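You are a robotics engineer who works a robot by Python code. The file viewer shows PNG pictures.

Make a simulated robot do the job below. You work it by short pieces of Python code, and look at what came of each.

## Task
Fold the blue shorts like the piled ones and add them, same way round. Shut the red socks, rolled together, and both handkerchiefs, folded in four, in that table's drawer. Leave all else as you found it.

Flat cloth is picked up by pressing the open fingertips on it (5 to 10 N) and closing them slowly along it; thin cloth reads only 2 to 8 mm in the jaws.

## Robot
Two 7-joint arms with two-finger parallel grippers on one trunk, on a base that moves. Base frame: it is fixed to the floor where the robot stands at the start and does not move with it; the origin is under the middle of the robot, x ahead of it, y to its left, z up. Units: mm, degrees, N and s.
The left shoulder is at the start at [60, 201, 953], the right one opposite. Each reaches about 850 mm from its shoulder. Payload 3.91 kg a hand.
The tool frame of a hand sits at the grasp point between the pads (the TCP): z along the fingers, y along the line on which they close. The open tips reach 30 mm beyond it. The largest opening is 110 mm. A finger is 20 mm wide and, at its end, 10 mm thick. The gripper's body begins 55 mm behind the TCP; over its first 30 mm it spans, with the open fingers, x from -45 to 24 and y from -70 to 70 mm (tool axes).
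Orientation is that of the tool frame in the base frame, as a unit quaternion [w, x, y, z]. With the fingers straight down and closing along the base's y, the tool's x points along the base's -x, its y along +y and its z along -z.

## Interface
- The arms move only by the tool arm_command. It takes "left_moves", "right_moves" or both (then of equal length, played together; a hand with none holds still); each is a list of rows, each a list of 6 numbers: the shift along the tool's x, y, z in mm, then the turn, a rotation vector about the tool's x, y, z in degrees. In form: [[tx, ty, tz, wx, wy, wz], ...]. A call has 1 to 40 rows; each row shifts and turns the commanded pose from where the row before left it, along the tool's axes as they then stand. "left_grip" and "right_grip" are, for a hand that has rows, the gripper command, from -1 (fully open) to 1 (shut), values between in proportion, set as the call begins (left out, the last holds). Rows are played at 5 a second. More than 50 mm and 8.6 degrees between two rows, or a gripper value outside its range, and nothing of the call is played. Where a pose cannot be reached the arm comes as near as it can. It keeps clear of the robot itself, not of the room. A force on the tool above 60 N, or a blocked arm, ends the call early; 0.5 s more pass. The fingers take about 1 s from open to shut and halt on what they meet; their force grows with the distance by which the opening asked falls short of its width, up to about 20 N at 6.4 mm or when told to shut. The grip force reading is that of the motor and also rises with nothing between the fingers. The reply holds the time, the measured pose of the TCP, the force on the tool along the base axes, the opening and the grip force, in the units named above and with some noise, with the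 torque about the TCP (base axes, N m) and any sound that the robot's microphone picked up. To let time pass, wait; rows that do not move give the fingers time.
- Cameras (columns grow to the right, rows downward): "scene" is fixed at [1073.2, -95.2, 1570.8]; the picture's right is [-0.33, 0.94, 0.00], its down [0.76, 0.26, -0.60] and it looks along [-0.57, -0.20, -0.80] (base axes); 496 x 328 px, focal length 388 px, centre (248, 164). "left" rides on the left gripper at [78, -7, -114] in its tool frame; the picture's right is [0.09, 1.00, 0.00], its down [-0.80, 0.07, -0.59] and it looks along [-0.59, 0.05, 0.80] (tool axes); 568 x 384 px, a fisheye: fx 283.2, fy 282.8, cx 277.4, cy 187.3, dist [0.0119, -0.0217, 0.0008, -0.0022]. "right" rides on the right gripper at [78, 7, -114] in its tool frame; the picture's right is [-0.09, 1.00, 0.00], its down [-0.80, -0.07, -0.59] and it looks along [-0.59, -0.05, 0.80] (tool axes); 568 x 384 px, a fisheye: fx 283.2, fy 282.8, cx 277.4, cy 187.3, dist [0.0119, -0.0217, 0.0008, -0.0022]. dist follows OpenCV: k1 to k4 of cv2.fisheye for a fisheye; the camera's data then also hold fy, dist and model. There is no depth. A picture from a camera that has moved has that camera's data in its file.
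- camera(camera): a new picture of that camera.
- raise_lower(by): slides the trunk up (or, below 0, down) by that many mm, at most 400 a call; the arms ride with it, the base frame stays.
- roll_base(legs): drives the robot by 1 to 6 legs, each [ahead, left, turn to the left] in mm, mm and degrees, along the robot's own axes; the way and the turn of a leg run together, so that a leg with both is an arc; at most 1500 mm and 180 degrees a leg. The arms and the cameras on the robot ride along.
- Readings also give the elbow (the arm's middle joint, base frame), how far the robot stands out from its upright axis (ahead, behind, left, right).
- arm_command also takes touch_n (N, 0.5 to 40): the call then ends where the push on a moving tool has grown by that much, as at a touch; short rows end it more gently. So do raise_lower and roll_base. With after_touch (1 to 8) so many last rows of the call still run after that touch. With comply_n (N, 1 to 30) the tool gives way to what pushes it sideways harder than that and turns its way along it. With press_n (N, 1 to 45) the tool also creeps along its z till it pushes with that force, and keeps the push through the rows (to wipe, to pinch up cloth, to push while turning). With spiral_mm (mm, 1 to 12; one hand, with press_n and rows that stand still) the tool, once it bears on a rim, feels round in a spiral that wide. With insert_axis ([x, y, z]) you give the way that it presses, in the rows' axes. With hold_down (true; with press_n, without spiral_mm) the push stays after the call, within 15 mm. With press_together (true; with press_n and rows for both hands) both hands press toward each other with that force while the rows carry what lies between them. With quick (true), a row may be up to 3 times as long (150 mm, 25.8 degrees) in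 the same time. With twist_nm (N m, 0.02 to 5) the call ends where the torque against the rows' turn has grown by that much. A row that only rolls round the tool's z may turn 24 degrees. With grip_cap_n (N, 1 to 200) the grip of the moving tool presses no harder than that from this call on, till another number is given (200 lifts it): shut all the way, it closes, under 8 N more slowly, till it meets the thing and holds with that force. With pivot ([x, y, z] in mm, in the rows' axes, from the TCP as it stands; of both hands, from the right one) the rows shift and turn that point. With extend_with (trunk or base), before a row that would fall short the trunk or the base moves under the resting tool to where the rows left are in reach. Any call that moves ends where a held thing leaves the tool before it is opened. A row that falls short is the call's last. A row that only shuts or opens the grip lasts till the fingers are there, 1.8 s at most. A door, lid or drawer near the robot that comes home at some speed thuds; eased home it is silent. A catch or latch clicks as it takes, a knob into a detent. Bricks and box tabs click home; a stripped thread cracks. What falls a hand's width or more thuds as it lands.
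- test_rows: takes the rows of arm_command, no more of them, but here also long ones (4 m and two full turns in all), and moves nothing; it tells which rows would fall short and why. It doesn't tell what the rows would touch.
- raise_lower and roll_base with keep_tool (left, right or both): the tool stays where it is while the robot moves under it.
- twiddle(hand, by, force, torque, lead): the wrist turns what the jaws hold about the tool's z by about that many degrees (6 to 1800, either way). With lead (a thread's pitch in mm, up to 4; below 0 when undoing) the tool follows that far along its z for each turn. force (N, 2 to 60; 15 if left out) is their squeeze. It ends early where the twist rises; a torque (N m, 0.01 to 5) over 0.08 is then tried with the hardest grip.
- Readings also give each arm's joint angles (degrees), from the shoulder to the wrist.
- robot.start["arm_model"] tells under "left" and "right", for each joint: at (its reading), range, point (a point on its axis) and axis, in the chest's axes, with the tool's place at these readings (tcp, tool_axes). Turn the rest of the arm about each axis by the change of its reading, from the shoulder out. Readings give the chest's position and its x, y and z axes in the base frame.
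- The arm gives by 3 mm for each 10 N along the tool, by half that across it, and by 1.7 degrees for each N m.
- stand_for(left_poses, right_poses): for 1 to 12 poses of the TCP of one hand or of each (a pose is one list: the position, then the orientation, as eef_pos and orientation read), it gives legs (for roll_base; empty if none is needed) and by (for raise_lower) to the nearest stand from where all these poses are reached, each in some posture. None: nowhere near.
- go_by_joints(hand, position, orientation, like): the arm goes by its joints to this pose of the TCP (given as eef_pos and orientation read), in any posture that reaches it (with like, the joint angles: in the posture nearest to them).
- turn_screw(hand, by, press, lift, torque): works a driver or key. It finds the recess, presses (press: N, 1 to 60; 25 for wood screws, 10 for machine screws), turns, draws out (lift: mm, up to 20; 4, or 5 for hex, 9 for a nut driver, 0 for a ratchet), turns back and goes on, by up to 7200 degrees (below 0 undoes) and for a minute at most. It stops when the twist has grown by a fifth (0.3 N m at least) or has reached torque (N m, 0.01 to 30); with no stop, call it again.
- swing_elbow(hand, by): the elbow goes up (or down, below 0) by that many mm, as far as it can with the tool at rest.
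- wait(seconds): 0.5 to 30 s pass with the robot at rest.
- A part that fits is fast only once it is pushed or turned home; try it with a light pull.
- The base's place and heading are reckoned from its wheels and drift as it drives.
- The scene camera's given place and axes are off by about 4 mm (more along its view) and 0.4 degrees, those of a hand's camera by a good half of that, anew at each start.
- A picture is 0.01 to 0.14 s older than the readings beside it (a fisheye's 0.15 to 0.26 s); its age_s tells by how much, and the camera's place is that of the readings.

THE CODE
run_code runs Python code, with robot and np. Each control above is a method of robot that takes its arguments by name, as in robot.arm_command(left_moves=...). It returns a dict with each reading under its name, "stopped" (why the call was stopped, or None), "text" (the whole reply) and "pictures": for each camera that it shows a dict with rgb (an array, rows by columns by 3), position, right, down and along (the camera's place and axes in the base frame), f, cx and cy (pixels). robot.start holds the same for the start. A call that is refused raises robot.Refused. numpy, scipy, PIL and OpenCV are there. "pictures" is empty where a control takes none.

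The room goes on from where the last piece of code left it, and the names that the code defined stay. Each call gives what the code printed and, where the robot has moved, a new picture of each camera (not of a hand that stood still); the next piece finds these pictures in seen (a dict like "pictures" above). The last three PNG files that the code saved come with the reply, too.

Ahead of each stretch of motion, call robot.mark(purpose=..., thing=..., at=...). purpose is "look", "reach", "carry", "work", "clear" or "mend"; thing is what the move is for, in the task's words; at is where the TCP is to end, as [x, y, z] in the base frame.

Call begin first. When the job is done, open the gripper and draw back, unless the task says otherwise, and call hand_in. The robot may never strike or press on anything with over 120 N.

Request:
begin()

```text
The code runs in /workdir/runs/start0.
time_s: 0.0
left_eef_pos: [485.3, 59.4, 958.0]
left_orientation: [0.0, 0.0, 1.0, 0.0]
left_contact_force: [0.0, 0.0, 0.0]
left_ft_torque: [0.0, 0.0, 0.0]
left_finger_gap: 110.0
left_grasp_force: 0.1
left_joint angles: [-30.9, 33.9, -7.7, 81.1, -14.5, 74.1, 29.3]
left_elbow: [221.9, 207.0, 1249.0]
right_eef_pos: [349.2, -276.8, 1031.8]
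right_orientation: [-0.001, 0.0, 1.0, 0.0]
right_contact_force: [0.0, 0.0, 0.0]
right_ft_torque: [0.0, 0.0, 0.0]
right_finger_gap: 110.0
right_grasp_force: 0.1
right_joint angles: [2.4, -3.4, 7.5, 101.5, -19.6, 84.1, 7.4]
right_elbow: [40.0, -316.0, 1270.0]
trunk travel left (down, up): [-397.0, 193.0]
robot x, y, heading: [0.8, -0.8, -0.2]
stands out: [540.0, 290.0, 300.0, 380.0]
chest position: [1.4, -0.5, 952.5]
chest axes: [[1.0, 0.0, -0.0015], [0.0, 1.0, 0.0006], [0.0015, -0.0006, 1.0]]
at 0 s; pictures: scene, right, left
```

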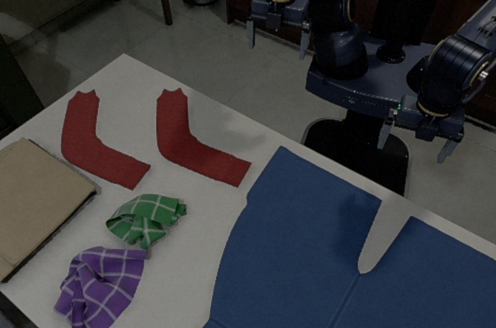

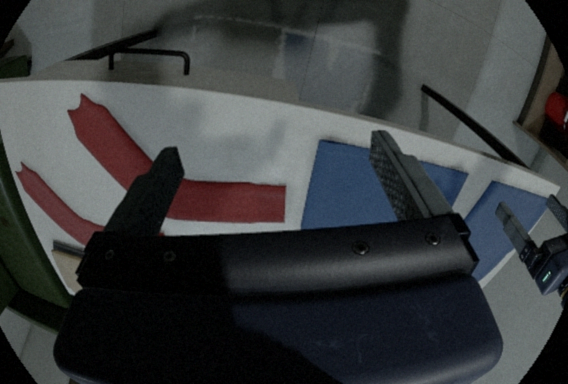

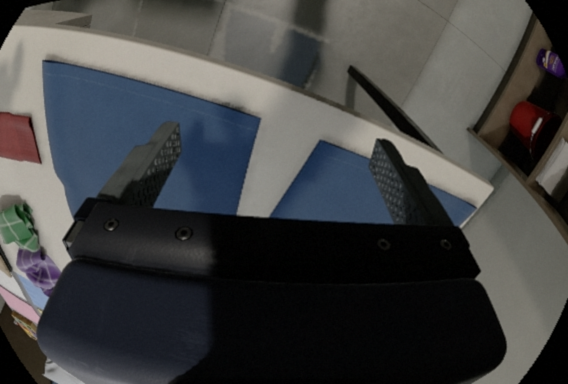

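```python
import cv2, json
from PIL import Image
print(robot.start.keys())
for k,v in robot.start.items():
    if k not in ('pictures',): print(k, str(v)[:3000])
for k,v in robot.start['pictures'].items():
    print(k,{a:b for a,b in v.items() if a!='rgb'})
def up(rgb,s=3,gain=1.0,gamma=1.0):
    a=np.clip(255*(rgb/255.*gain)**gamma,0,255).astype(np.uint8)
    return Image.fromarray(a).resize((int(a.shape[1]*s),int(a.shape[0]*s)),Image.BICUBIC)
P0=robot.start['pictures']
up(P0['scene']['rgb'],3,1.6,0.8).save('s.png')
up(P0['right']['rgb'],2.5,1.4,0.7).save('r.png')
up(P0['left']['rgb'],2.5,1.4,0.7).save('l.png')
```

```text
dict_keys(['stopped', 'text', 'time_s', 'left_eef_pos', 'left_orientation', 'left_contact_force', 'left_ft_torque', 'left_finger_gap', 'left_grasp_force', 'left_joint angles', 'left_elbow', 'right_eef_pos', 'right_orientation', 'right_contact_force', 'right_ft_torque', 'right_finger_gap', 'right_grasp_force', 'right_joint angles', 'right_elbow', 'trunk travel left (down, up)', 'robot x, y, heading', 'stands out', 'chest position', 'chest axes', 'pictures', 'arm_model'])
stopped None
text time_s: 0.0
left_eef_pos: [485.3, 59.4, 958.0]
left_orientation: [0.0, 0.0, 1.0, 0.0]
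left_contact_force: [0.0, 0.0, 0.0]
left_ft_torque: [0.0, 0.0, 0.0]
left_finger_gap: 110.0
left_grasp_force: 0.1
left_joint angles: [-30.9, 33.9, -7.7, 81.1, -14.5, 74.1, 29.3]
left_elbow: [221.9, 207.0, 1249.0]
right_eef_pos: [349.2, -276.8, 1031.8]
right_orientation: [-0.001, 0.0, 1.0, 0.0]
right_contact_force: [0.0, 0.0, 0.0]
right_ft_torque: [0.0, 0.0, 0.0]
right_finger_gap: 110.0
right_grasp_force: 0.1
right_joint angles: [2.4, -3.4, 7.5, 101.5, -19.6, 84.1, 7.4]
right_elbow: [40.0, -316.0, 1270.0]
trunk travel left (down, up): [-397.0, 193.0]
robot x, y, heading: [0.8, -0.8, -0.2]
stands out: [540.0, 290.0, 300.0, 380.0]
chest position: [1.4, -0.5, 952.5]
chest axes: [[1.0, 0.0, -0.0015], [0.0, 1.0, 0.0006], [0.0015, -0.0006, 1.0]]
time_s 0.0
left_eef_pos [485.3, 59.4, 958.0]
left_orientation [0.0, 0.0, 1.0, 0.0]
left_contact_force [0.0, 0.0, 0.0]
left_ft_torque [0.0, 0.0, 0.0]
left_finger_gap 110.0
left_grasp_force 0.1
left_joint angles [-30.9, 33.9, -7.7, 81.1, -14.5, 74.1, 29.3]
left_elbow [221.9, 207.0, 1249.0]
right_eef_pos [349.2, -276.8, 1031.8]
right_orientation [-0.001, 0.0, 1.0, 0.0]
right_contact_force [0.0, 0.0, 0.0]
right_ft_torque [0.0, 0.0, 0.0]
right_finger_gap 110.0
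right_grasp_force 0.1
right_joint angles [2.4, -3.4, 7.5, 101.5, -19.6, 84.1, 7.4]
right_elbow [40.0, -316.0, 1270.0]
trunk travel left (down, up) [-397.0, 193.0]
robot x, y, heading [0.8, -0.8, -0.2]
stands out [540.0, 290.0, 300.0, 380.0]
chest position [1.4, -0.5, 952.5]
chest axes [[1.0, 0.0, -0.0015], [0.0, 1.0, 0.0006], [0.0015, -0.0006, 1.0]]
arm_model {'left': {'at': [-30.91, 33.93, -7.73, 81.13, -14.52, 74.07, 29.28], 'range': [[-129.0, 129.0], [-84.0, 118.0], [-147.0, 147.0], [2.0, 152.0], [-164.0, 164.0], [-115.0, 115.0], [-172.0, 172.0]], 'point': [[58.8, 146.7, -151.0], [58.6, 201.9, 0.2], [107.0, 203.5, 89.3], [220.0, 207.2, 297.1], [303.8, 160.3, 269.9], [482.0, 60.6, 212.1], [482.1, 60.6, 142.1]], 'axis': [[-0.0014, 0.3434, 0.9392], [0.5141, 0.8058, -0.2939], [-0.4776, -0.0157, -0.8784], [0.4135, 0.8782, -0.2405], [-0.8396, 0.47, 0.2725], [0.4886, 0.8725, 0.0007], [-0.0022, 0.0004, 1.0]], 'slides': [False, False, False, False, False, False, False], 'tcp': [482.4, 60.5, 7.1], 'tool_axes': [[-1.0, -0.0005, -0.0022], [-0.0005, 1.0, -0.0004], [0.0022, -0.0004, -1.0]]}, 'right': {'at': [2.45, -3.42, 7.46, 101.5, -19.64, 84.07, 7.4], 'range': [[-129.0, 129.0], [-84.0, 118.0], [-147.0, 147.0], [2.0, 152.0], [-164.0, 164.0], [-115.0, 115.0], [-172.0, 172.0]], 'point': [[58.8, -145.8, -150.8], [58.6, -200.9, 0.4], [52.4, -235.3, 95.6], [38.0, -315.6, 317.7], [136.4, -302.8, 307.5], [345.7, -275.5, 285.9], [345.8, -275.6, 215.9]], 'axis': [[0.0014, 0.3424, -0.9396], [0.0422, 0.9387, 0.3421], [-0.061, -0.3394, 0.9387], [-0.0877, 0.9386, 0.3337], [0.9865, 0.1284, -0.1019], [-0.1291, 0.9916, -0.0007], [0.0016, -0.0005, -1.0]], 'slides': [False, False, False, False, False, False, False], 'tcp': [346.1, -275.6, 80.9], 'tool_axes': [[-1.0, -0.0003, -0.0016], [-0.0003, 1.0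, -0.0005], [0.0016, -0.0005, -1.0]]}}
scene {'position': array([1073.2,  -95.2, 1570.8]), 'right': array([-0.3275,  0.9449,  0.    ]), 'down': array([ 0.7561,  0.262 , -0.5997]), 'along': array([-0.5666, -0.1964, -0.8002]), 'f': 387.5, 'cx': 248.0, 'cy': 164.0, 'age_s': 0.038}
right {'position': array([ 271.7, -270.5, 1145.9]), 'right': array([ 0.0862,  0.9963, -0.001 ]), 'down': array([ 0.8017, -0.0688,  0.5939]), 'along': array([ 0.5916, -0.0521, -0.8046]), 'f': 283.2, 'cx': 277.4, 'cy': 187.3, 'fy': 282.8, 'dist': array([ 0.0119, -0.0217,  0.0008, -0.0022]), 'model': 'fisheye', 'age_s': 0.181}
left {'position': array([ 408.7,   53.3, 1072. ]), 'right': array([-9.01e-02,  9.96e-01, -7.00e-04]), 'down': array([0.8011, 0.0728, 0.5943]), 'along': array([ 0.5919,  0.0528, -0.8043]), 'f': 283.2, 'cx': 277.4, 'cy': 187.3, 'fy': 282.8, 'dist': array([ 0.0119, -0.0217,  0.0008, -0.0022]), 'model': 'fisheye', 'age_s': 0.217}
at 0 s; pictures: s.png, r.png, l.png
```

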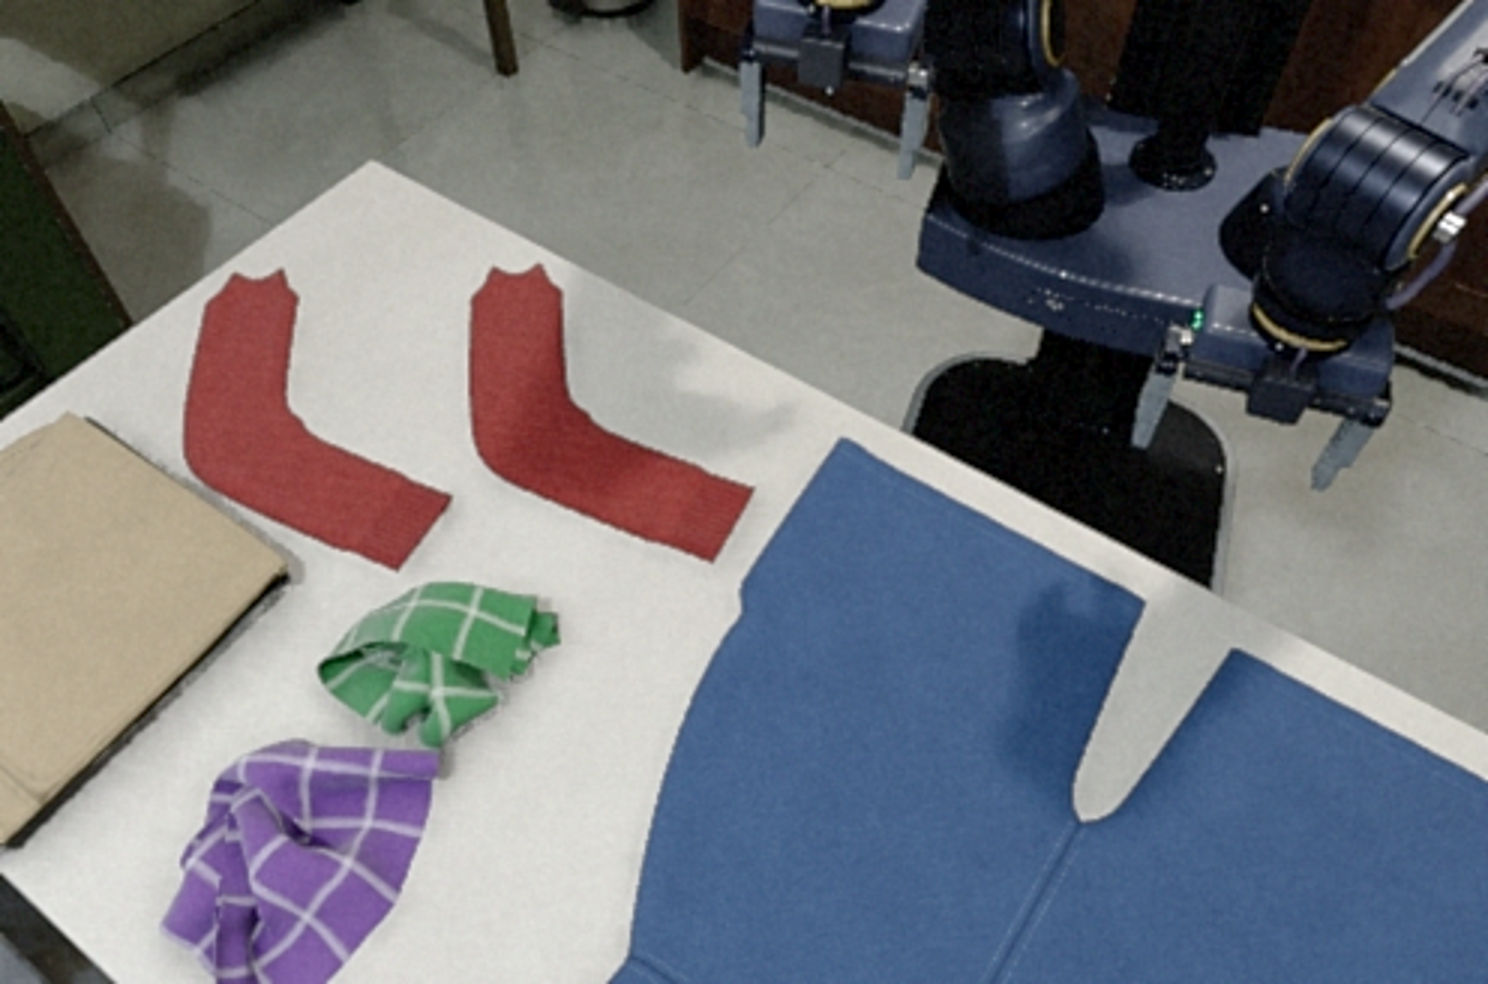

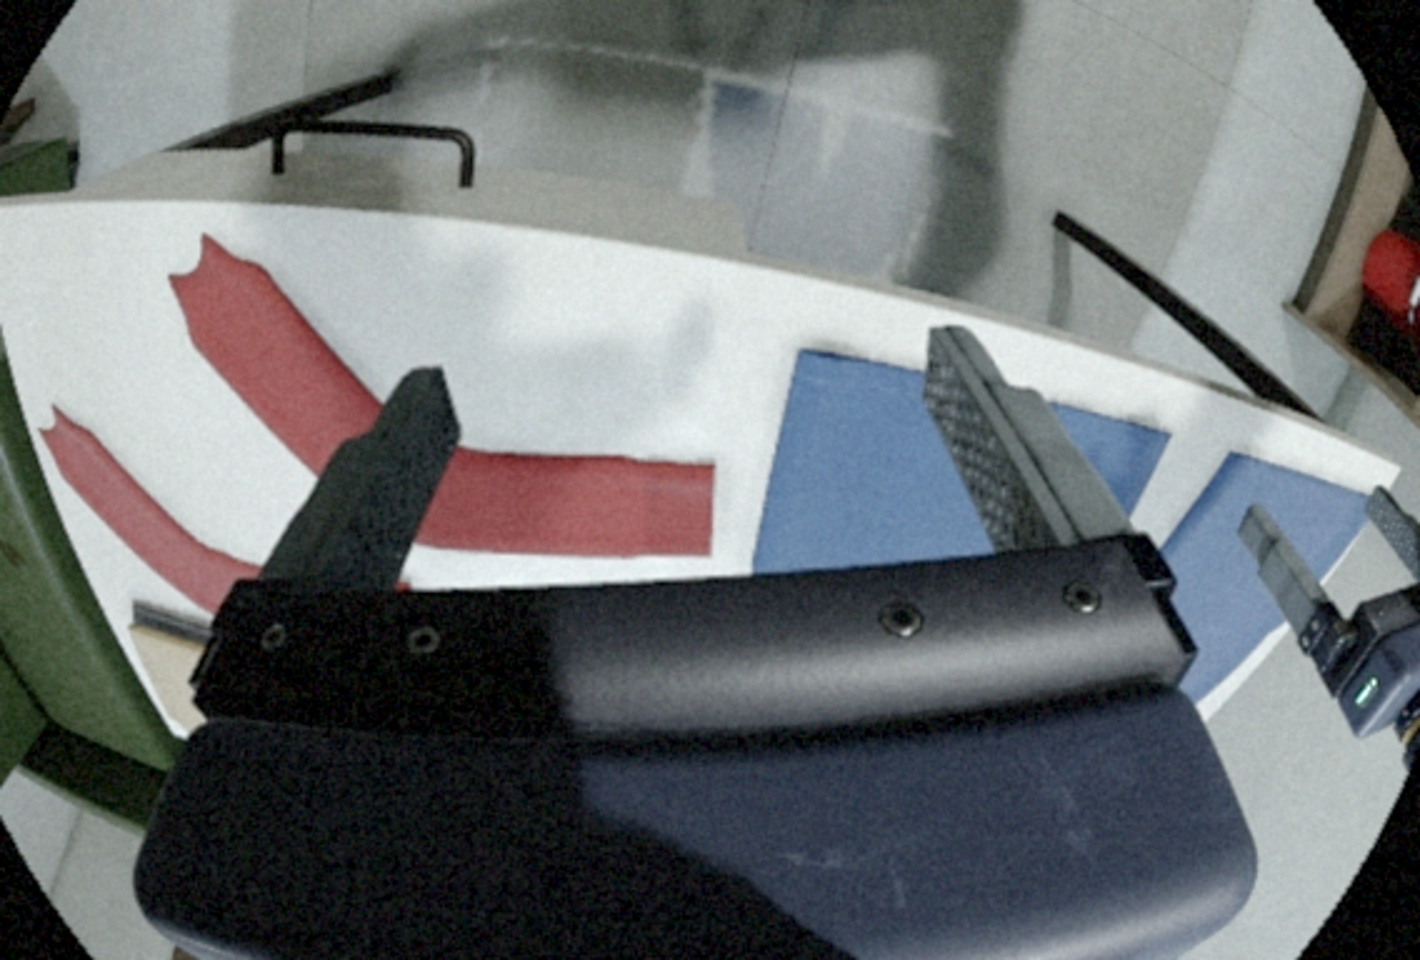

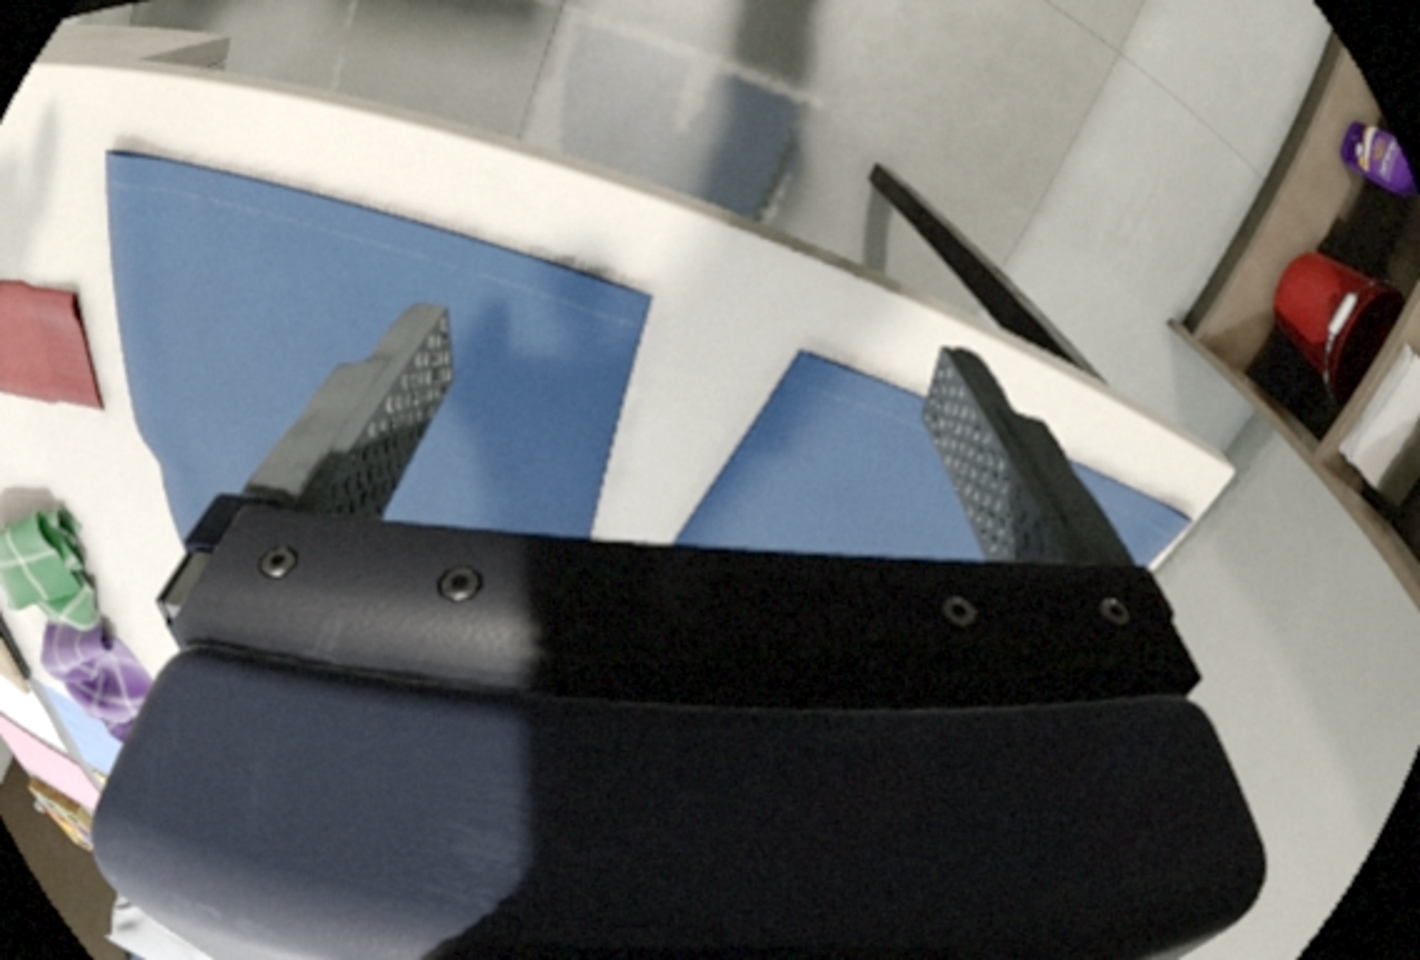

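```python
from scipy.spatial.transform import Rotation as Rot
def ray(c,u,v):
    u=np.asarray(u,float);v=np.asarray(v,float)
    if c.get('model')=='fisheye':
        x=(u-c['cx'])/c['f'];y=(v-c['cy'])/c['fy']
        td=np.hypot(x,y);th=td.copy();k=c['dist']
        for _ in range(20):
            f=th*(1+k[0]*th**2+k[1]*th**4+k[2]*th**6+k[3]*th**8)-td
            d=1+3*k[0]*th**2+5*k[1]*th**4+7*k[2]*th**6+9*k[3]*th**8
            th=th-f/d
        s=np.sin(th)/np.maximum(td,1e-9)
        d=np.stack([x*s,y*s,np.cos(th)],-1)
    else:
        d=np.stack([(u-c['cx'])/c['f'],(v-c['cy'])/c['f'],np.ones_like(u)],-1)
    M=np.array([c['right'],c['down'],c['along']])
    d=d@M
    return d/np.linalg.norm(d,axis=-1,keepdims=True)
def proj(c,P):
    P=np.asarray(P,float)
    M=np.array([c['right'],c['down'],c['along']])
    q=(P-c['position'])@M.T
    if c.get('model')=='fisheye':
        r=np.hypot(q[...,0],q[...,1]);th=np.arctan2(r,q[...,2]);k=c['dist']
        td=th*(1+k[0]*th**2+k[1]*th**4+k[2]*th**6+k[3]*th**8)
        td=np.where(th>1.45,10,td)
        s=td/np.maximum(r,1e-9)
        return np.stack([c['cx']+c['f']*q[...,0]*s,c['cy']+c['fy']*q[...,1]*s],-1)
    return np.stack([c['cx']+c['f']*q[...,0]/q[...,2],c['cy']+c['f']*q[...,1]/q[...,2]],-1)
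def onz(c,u,v,z):
    d=ray(c,u,v);t=(z-c['position'][2])/d[...,2]
    return c['position']+d*np.asarray(t)[...,None]
def tri(obs):
    A=np.zeros((3,3));b=np.zeros(3);L=[]
    for c,u,v in obs:
        d=ray(c,u,v);M=np.eye(3)-np.outer(d,d);A+=M;b+=M@c['position'];L.append((M,c['position']))
    p=np.linalg.solve(A,b)
    return p.round(1),[round(float(np.linalg.norm(M@(p-o))),1) for M,o in L]
def px(u,v,s): return ((u+.5)/s-.5,(v+.5)/s-.5)
S,Rr,Ll=P0['scene'],P0['right'],P0['left']
def T(*a): 
    print(tri([(c,*px(u,v,s)) for c,u,v,s in a]))
T((S,841,437,3),(Rr,801,350,2.5),(Ll,107,152,2.5))
T((S,1144,602,3),(Rr,1171,435,2.5),(Ll,652,297,2.5))
T((S,1234,649,3),(Rr,1231,452,2.5),(Ll,800,350,2.5))
T((S,754,488,3),(Rr,714,464,2.5),(Ll,76,292,2.5))
T((S,713,562,3),(Rr,711,555,2.5),(Ll,102,408,2.5))
T((S,541,264,3),(Rr,204,235,2.5))
T((S,493,267,3),(Rr,168,276,2.5))
T((S,283,268,3),(Rr,54,405,2.5))
T((Rr,1399,470,2.5),(Ll,1236,470,2.5))
```

```text
(array([ 447.4, -225.9,  801.6]), [2.0, 2.7, 2.5])
(array([525.4,  42.9, 796.5]), [1.7, 3.5, 3.1])
(array([544.7, 110.9, 796.7]), [1.7, 3.2, 1.9])
(array([ 521.9, -278.7,  798.7]), [2.3, 2.7, 3.4])
(array([ 599.5, -286.8,  796.8]), [0.9, 1.9, 1.9])
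(array([ 331.4, -561.8,  802.2]), [0.2, 0.2])
(array([ 349.8, -604.1,  801. ]), [0.3, 0.3])
(array([ 419.2, -793.4,  801.5]), [1.5, 1.5])
(array([592.4, 409.6, 787.4]), [4.5, 4.5])
at 0 s; pictures: none, as the robot has not moved
```

```python
ZT=797.
def topdown(c,x0,x1,y0,y1,z=None,res=1.0,gain=1.5,gamma=0.8,grid=100,name=None):
    # picture up = +x, left = +y
    if z is None: z=ZT
    xs=np.arange(x1,x0,-res);ys=np.arange(y1,y0,-res)
    X,Y=np.meshgrid(xs,ys,indexing='ij')
    Pw=np.stack([X,Y,np.full_like(X,z)],-1)
    uv=proj(c,Pw).astype(np.float32)
    if c.get('model')!='fisheye':
        bad=((Pw-c['position'])@c['along'])<1; uv[bad]=-10
    im=cv2.remap(c['rgb'],uv[...,0],uv[...,1],cv2.INTER_CUBIC)
    im=np.clip(255*(im/255.*gain)**gamma,0,255).astype(np.uint8).copy()
    if grid:
        ov=im.copy()
        for x in np.arange(np.ceil(x0/grid)*grid,x1,grid):
            r=int(round((x1-x)/res));cv2.line(ov,(0,r),(im.shape[1],r),(255,255,0),1)
        for y in np.arange(np.ceil(y0/grid)*grid,y1,grid):
            r=int(round((y1-y)/res));cv2.line(ov,(r,0),(r,im.shape[0]),(255,255,0),1)
        im=cv2.addWeighted(ov,.35,im,.65,0)
        for x in np.arange(np.ceil(x0/grid)*grid,x1,grid):
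            r=int(round((x1-x)/res));cv2.putText(im,str(int(x)),(2,r-2),0,.45,(255,60,255),1)
        for y in np.arange(np.ceil(y0/grid)*grid,y1,grid):
            r=int(round((y1-y)/res));cv2.putText(im,str(int(y)),(r+2,12),0,.45,(255,60,255),1)
    if name: Image.fromarray(im).save(name)
    return im
topdown(S,100,1200,-1100,500,name='a.png')
topdown(Rr,100,1200,-1100,500,name='b.png')
topdown(Ll,100,1200,-1100,500,name='c.png',gain=1.2)
```

```text
at 0 s; pictures: a.png, b.png, c.png
```

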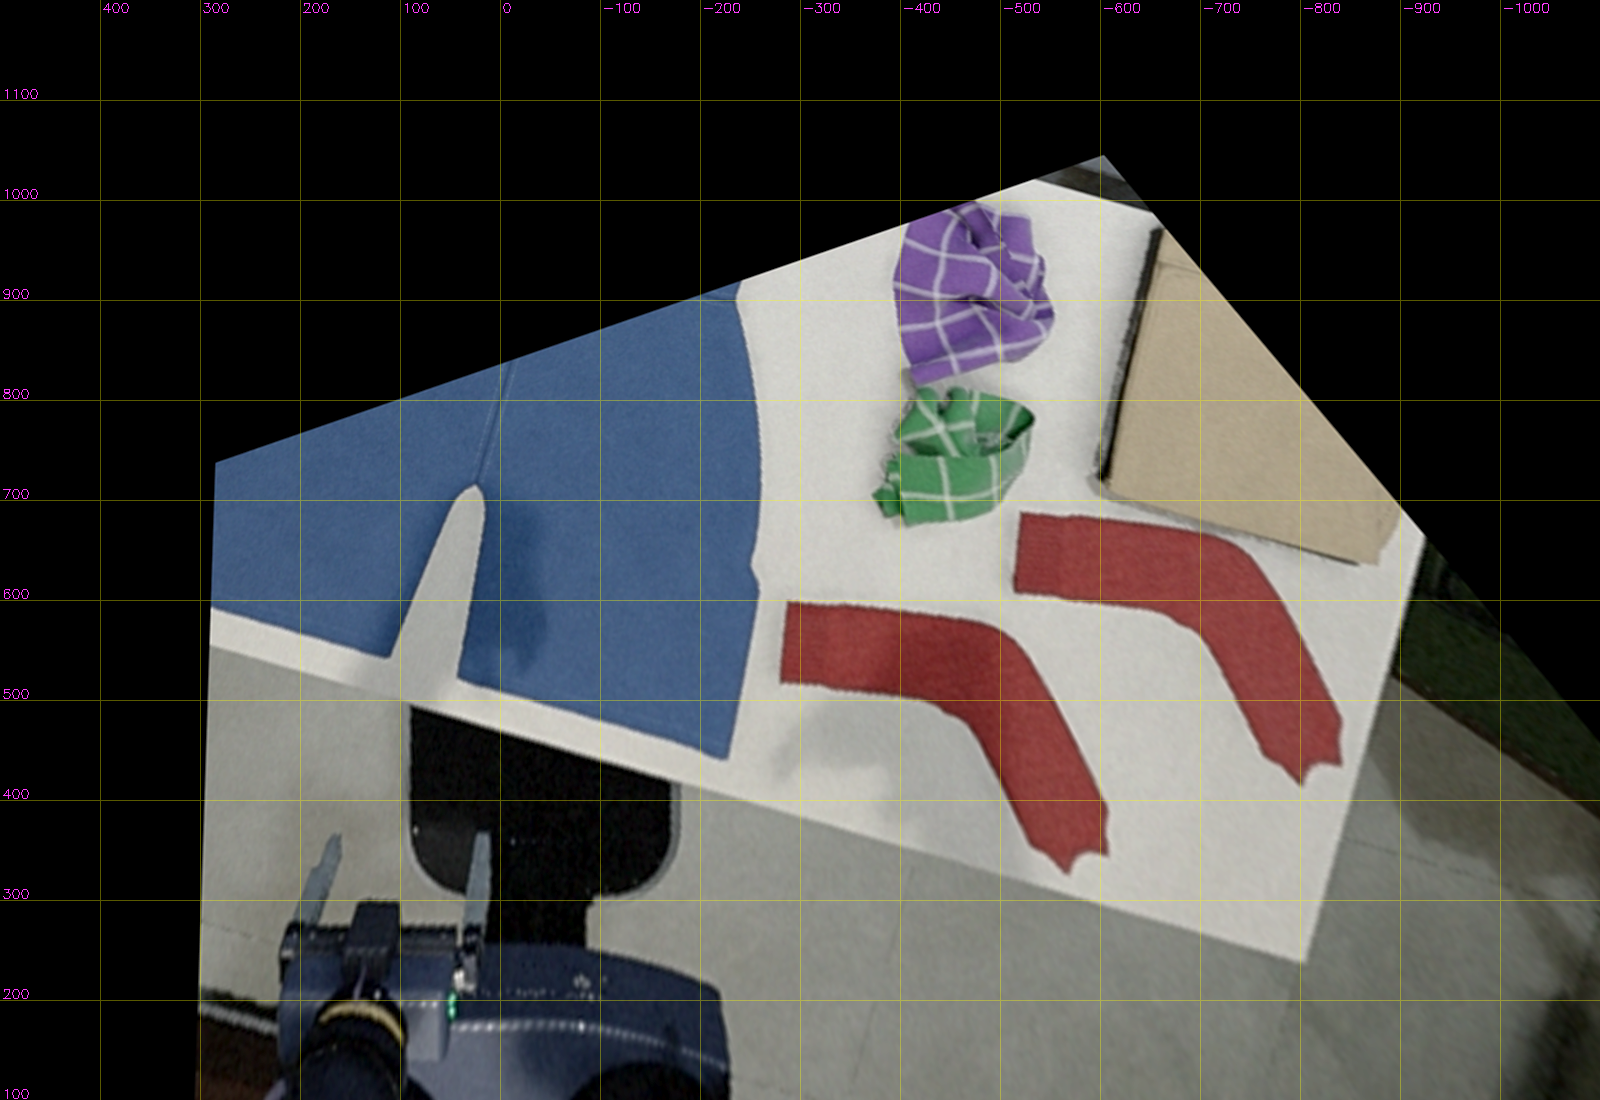

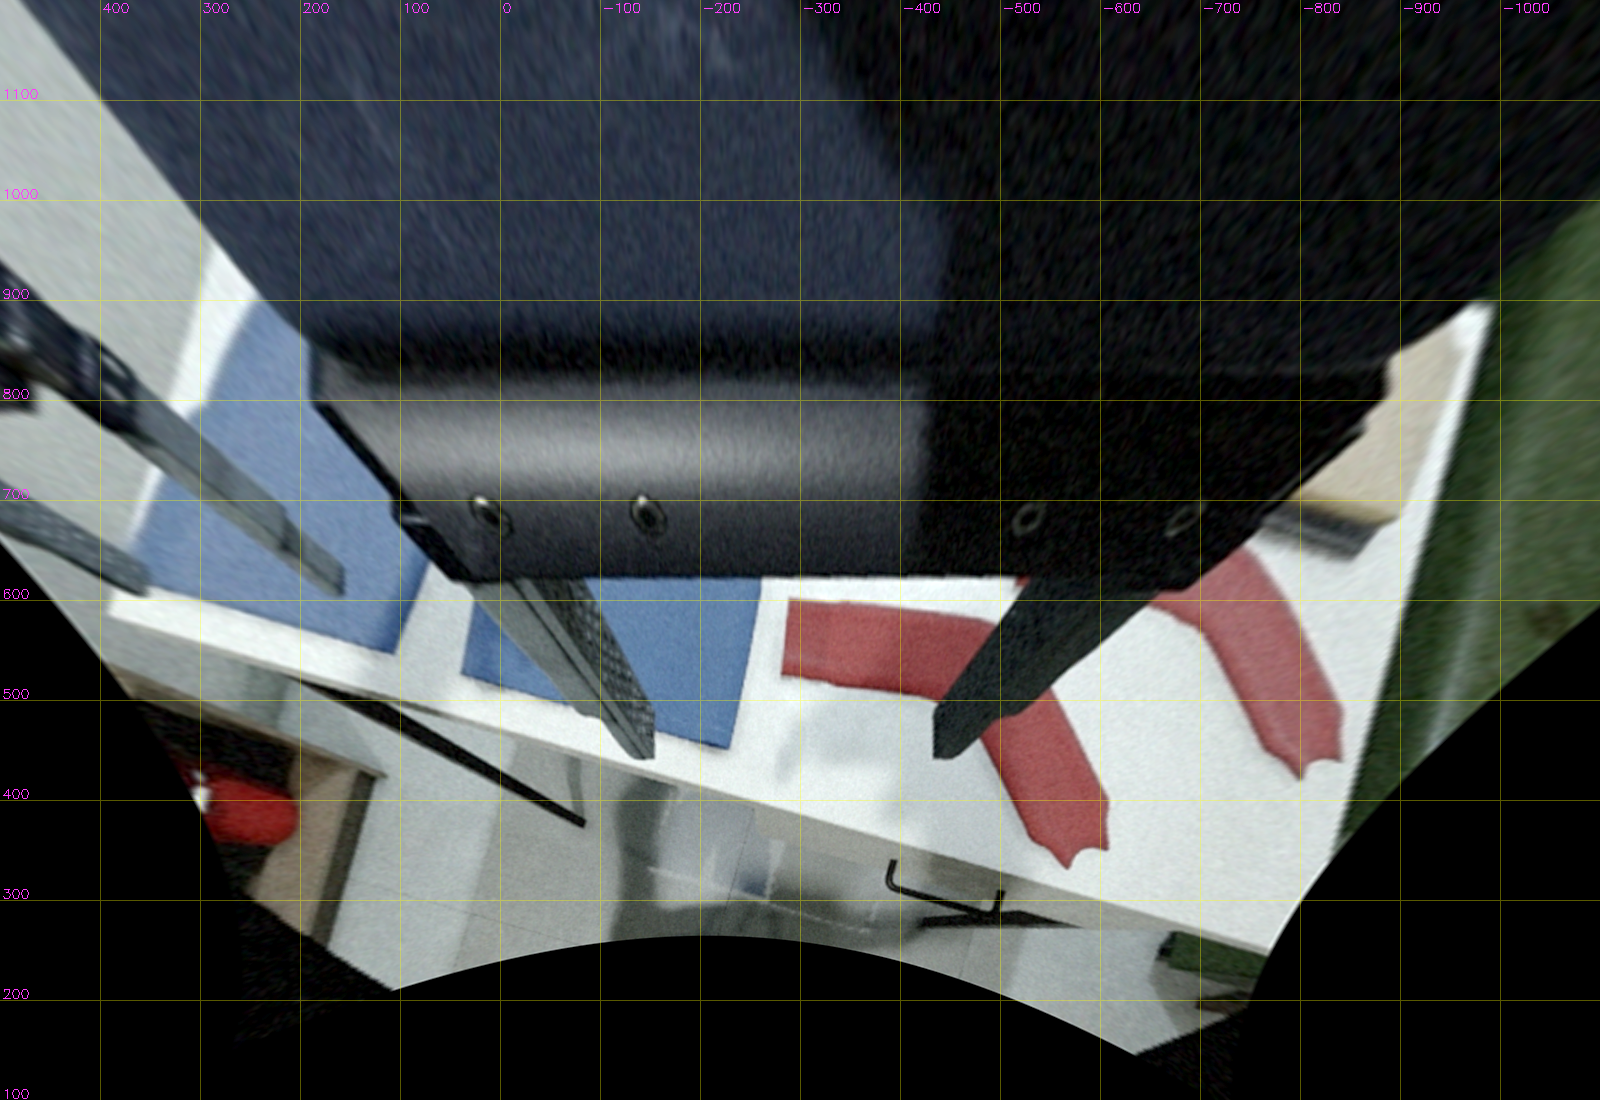

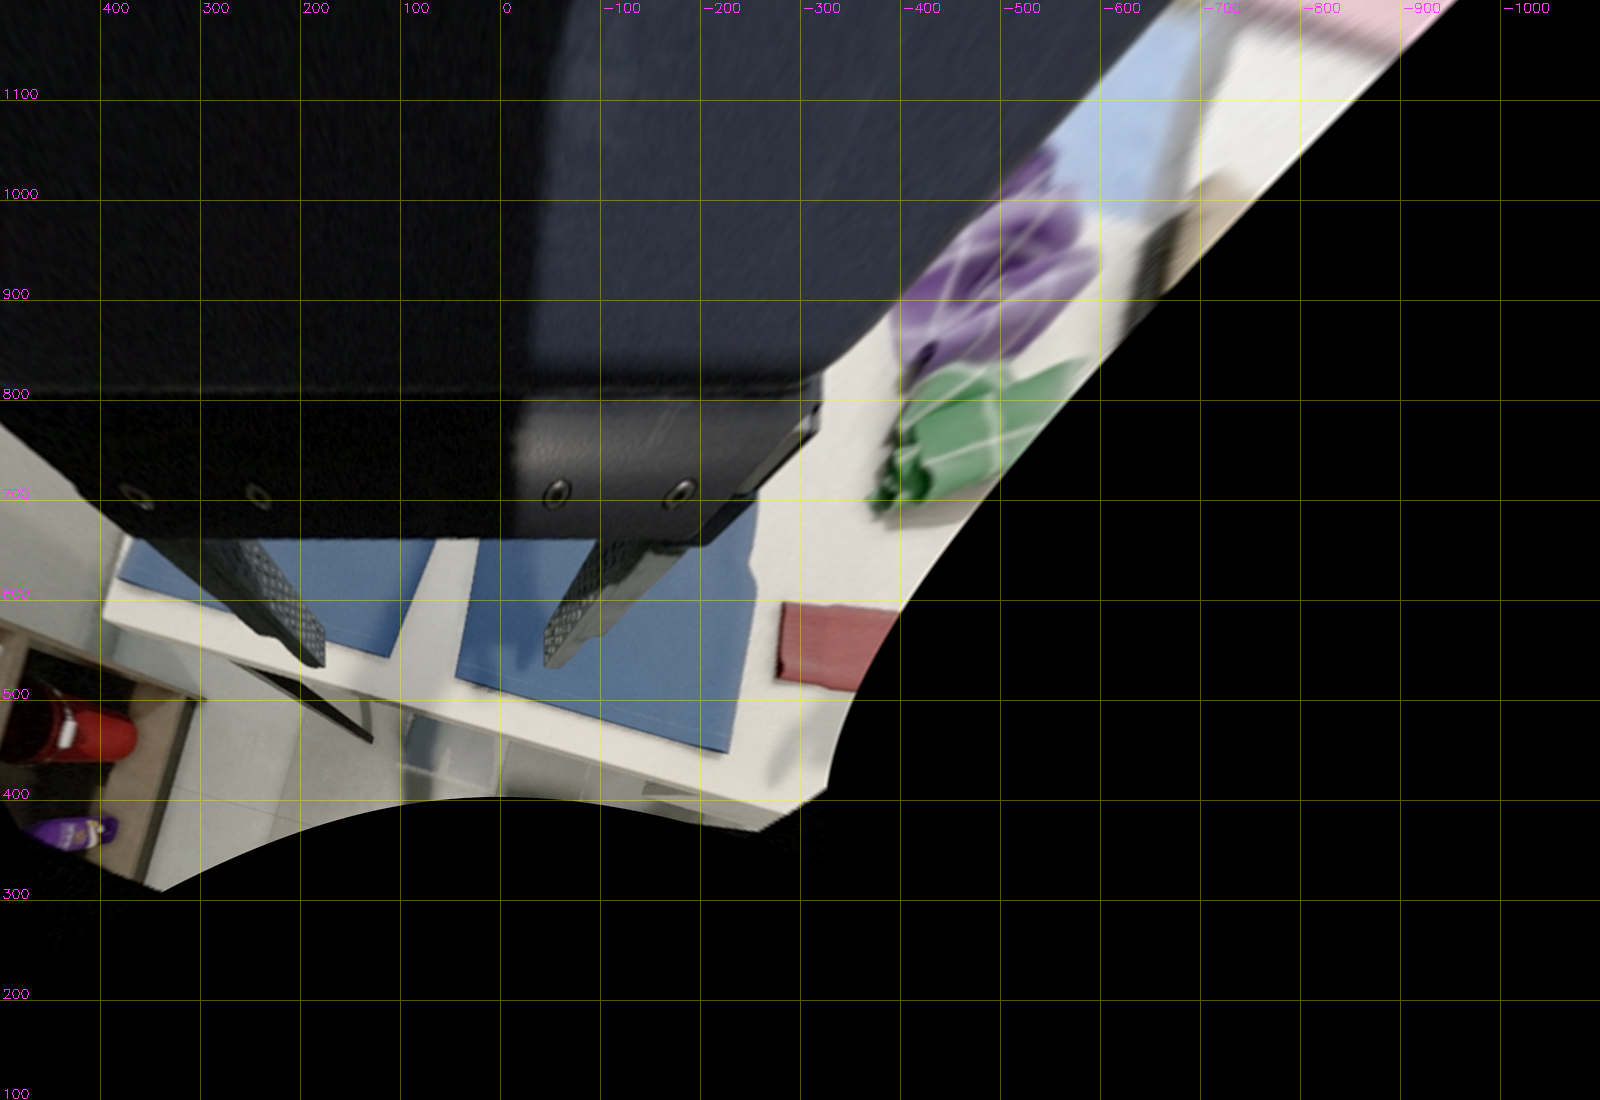

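```python
import time
def cam(name,n=1):
    ims=[]
    for i in range(n):
        r=robot.camera(camera=name)
        c=r['pictures'][name];ims.append(c['rgb'].astype(np.float32))
    c=dict(c);c['rgb']=np.mean(ims,0)
    return c
t=time.time()
S=cam('scene',10);print(time.time()-t)
def crop(c,u0,v0,u1,v1,s,gain=1.6,gamma=.75,name=None):
    im=up(c['rgb'][v0:v1,u0:u1],s,gain,gamma)
    if name: im.save(name)
    return im
crop(S,0,120,130,328,7,name='a.png',gain=1.7,gamma=.6)
crop(S,40,180,200,328,8,name='b.png',gain=2)
print(robot.camera(camera='scene')['text'])
```

```text
2.007345199584961
taken
at 0 s; pictures: a.png, b.png
```

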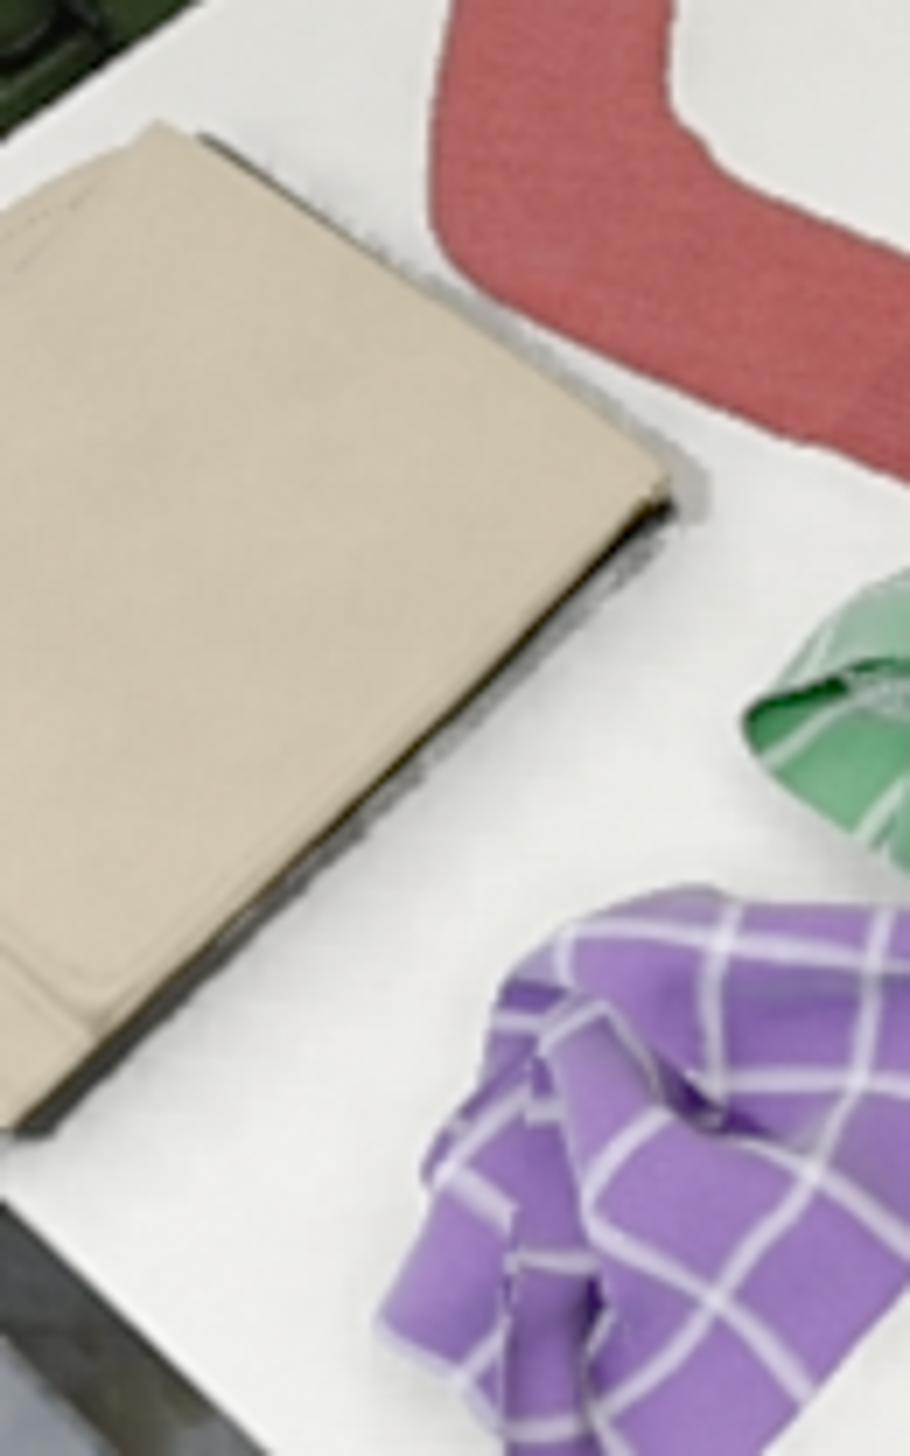

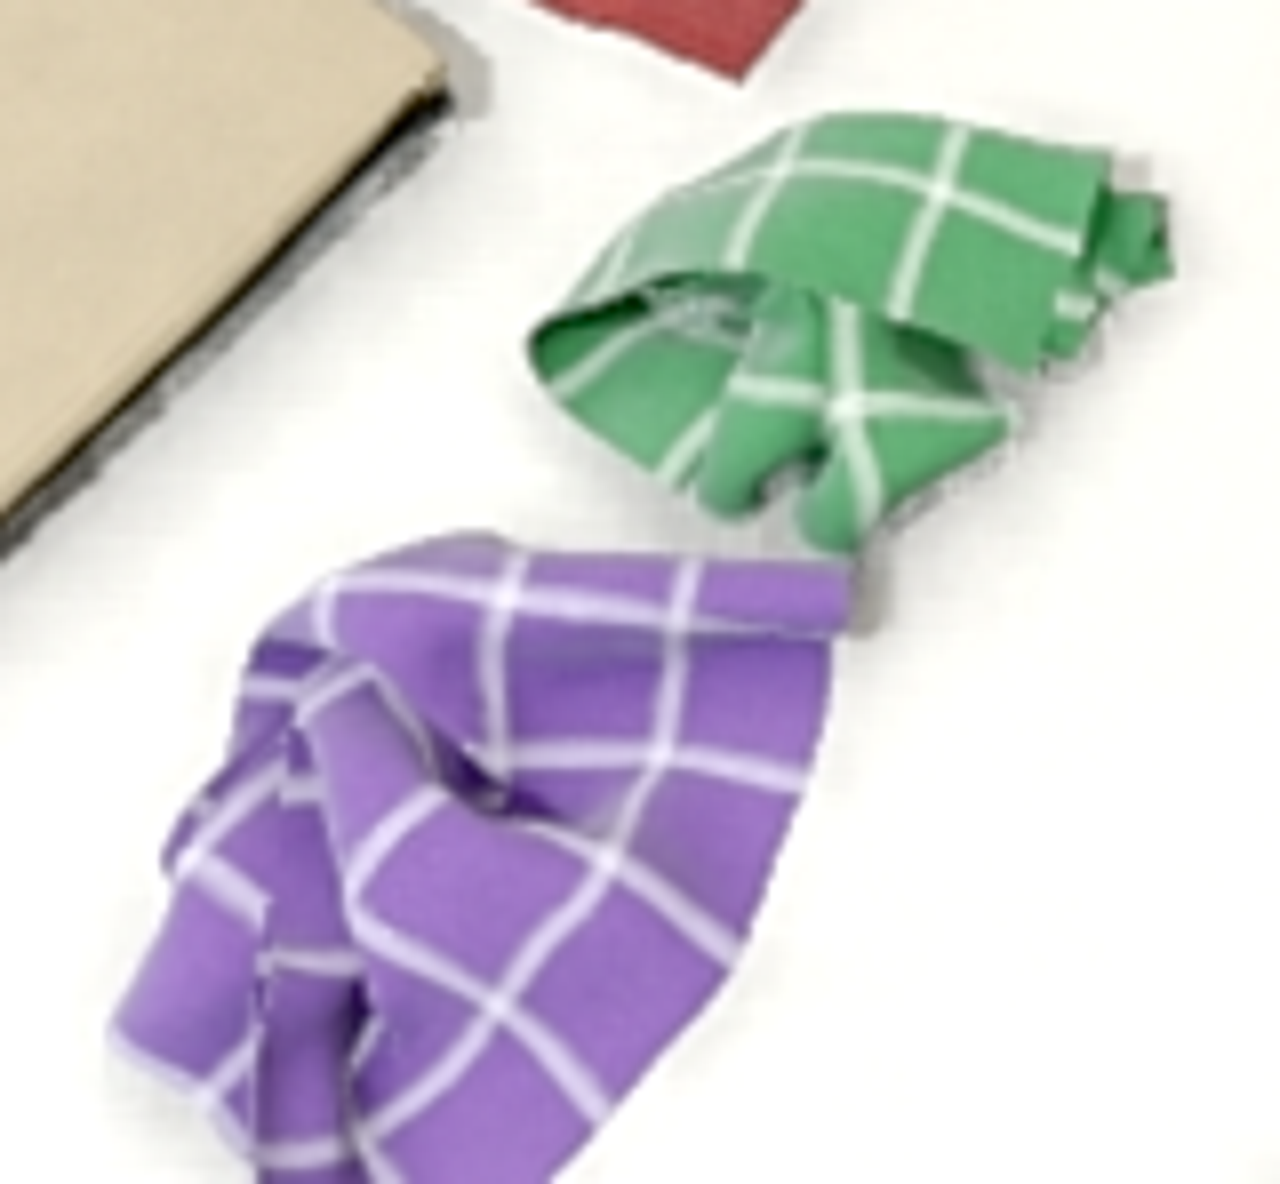

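```python
O=np.array([239.,-806.,0]);ang=np.radians(-16.15)
eu=np.array([np.cos(ang),np.sin(ang),0]);ev=np.array([-np.sin(ang),np.cos(ang),0]);ez=np.array([0,0,1.])
def W(u,v,h=0): return O+eu*u+ev*v+ez*(ZT+h)
def TB(p):
    p=np.asarray(p,float);q=p-O
    return np.stack([q@eu,q@ev,p[...,2]-ZT],-1)
def tmap(c,u0=-100,u1=750,v0=-50,v1=1300,h=0,res=1.0,gain=1.4,gamma=0.8,grid=100,name=None,contrast=None):
    us=np.arange(u1,u0,-res);vs=np.arange(v1,v0,-res)
    U,V=np.meshgrid(us,vs,indexing='ij')
    Pw=O+U[...,None]*eu+V[...,None]*ev+ez*(ZT+h)
    uv=proj(c,Pw).astype(np.float32)
    if c.get('model')!='fisheye':
        bad=((Pw-c['position'])@c['along'])<1; uv[bad]=-10
    im=cv2.remap(np.asarray(c['rgb'],np.float32),uv[...,0],uv[...,1],cv2.INTER_CUBIC)
    if contrast: im=(im-contrast[0])/(contrast[1]-contrast[0])*255;gain=1;gamma=1
    im=np.clip(255*(np.clip(im,0,255)/255.*gain)**gamma,0,255).astype(np.uint8).copy()
    if grid:
        ov=im.copy()
        for x in np.arange(np.ceil(u0/grid)*grid,u1,grid):
            r=int(round((u1-x)/res));cv2.line(ov,(0,r),(im.shape[1],r),(255,255,0),1)
        for y in np.arange(np.ceil(v0/grid)*grid,v1,grid):
            r=int(round((v1-y)/res));cv2.line(ov,(r,0),(r,im.shape[0]),(255,255,0),1)
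        im=cv2.addWeighted(ov,.35,im,.65,0)
        for x in np.arange(np.ceil(u0/grid)*grid,u1,grid):
            r=int(round((u1-x)/res));cv2.putText(im,str(int(x)),(2,r-2),0,.45,(255,60,255),1)
        for y in np.arange(np.ceil(v0/grid)*grid,v1,grid):
            r=int(round((v1-y)/res));cv2.putText(im,str(int(y)),(r+2,12),0,.45,(255,60,255),1)
    if name: Image.fromarray(im).save(name)
    return im
S=cam('scene',25)
tmap(S,name='a.png',u0=-150,u1=800,v0=-100,v1=1350)
tmap(S,350,720,-30,380,h=25,res=.35,name='b.png',contrast=(60,135),grid=50)
R0=cam('right',10);L0=cam('left',10)
tmap(R0,name='c.png',u0=-250,u1=800,v0=-100,v1=1350)
```

```text
at 0 s; pictures: a.png, b.png, c.png
```

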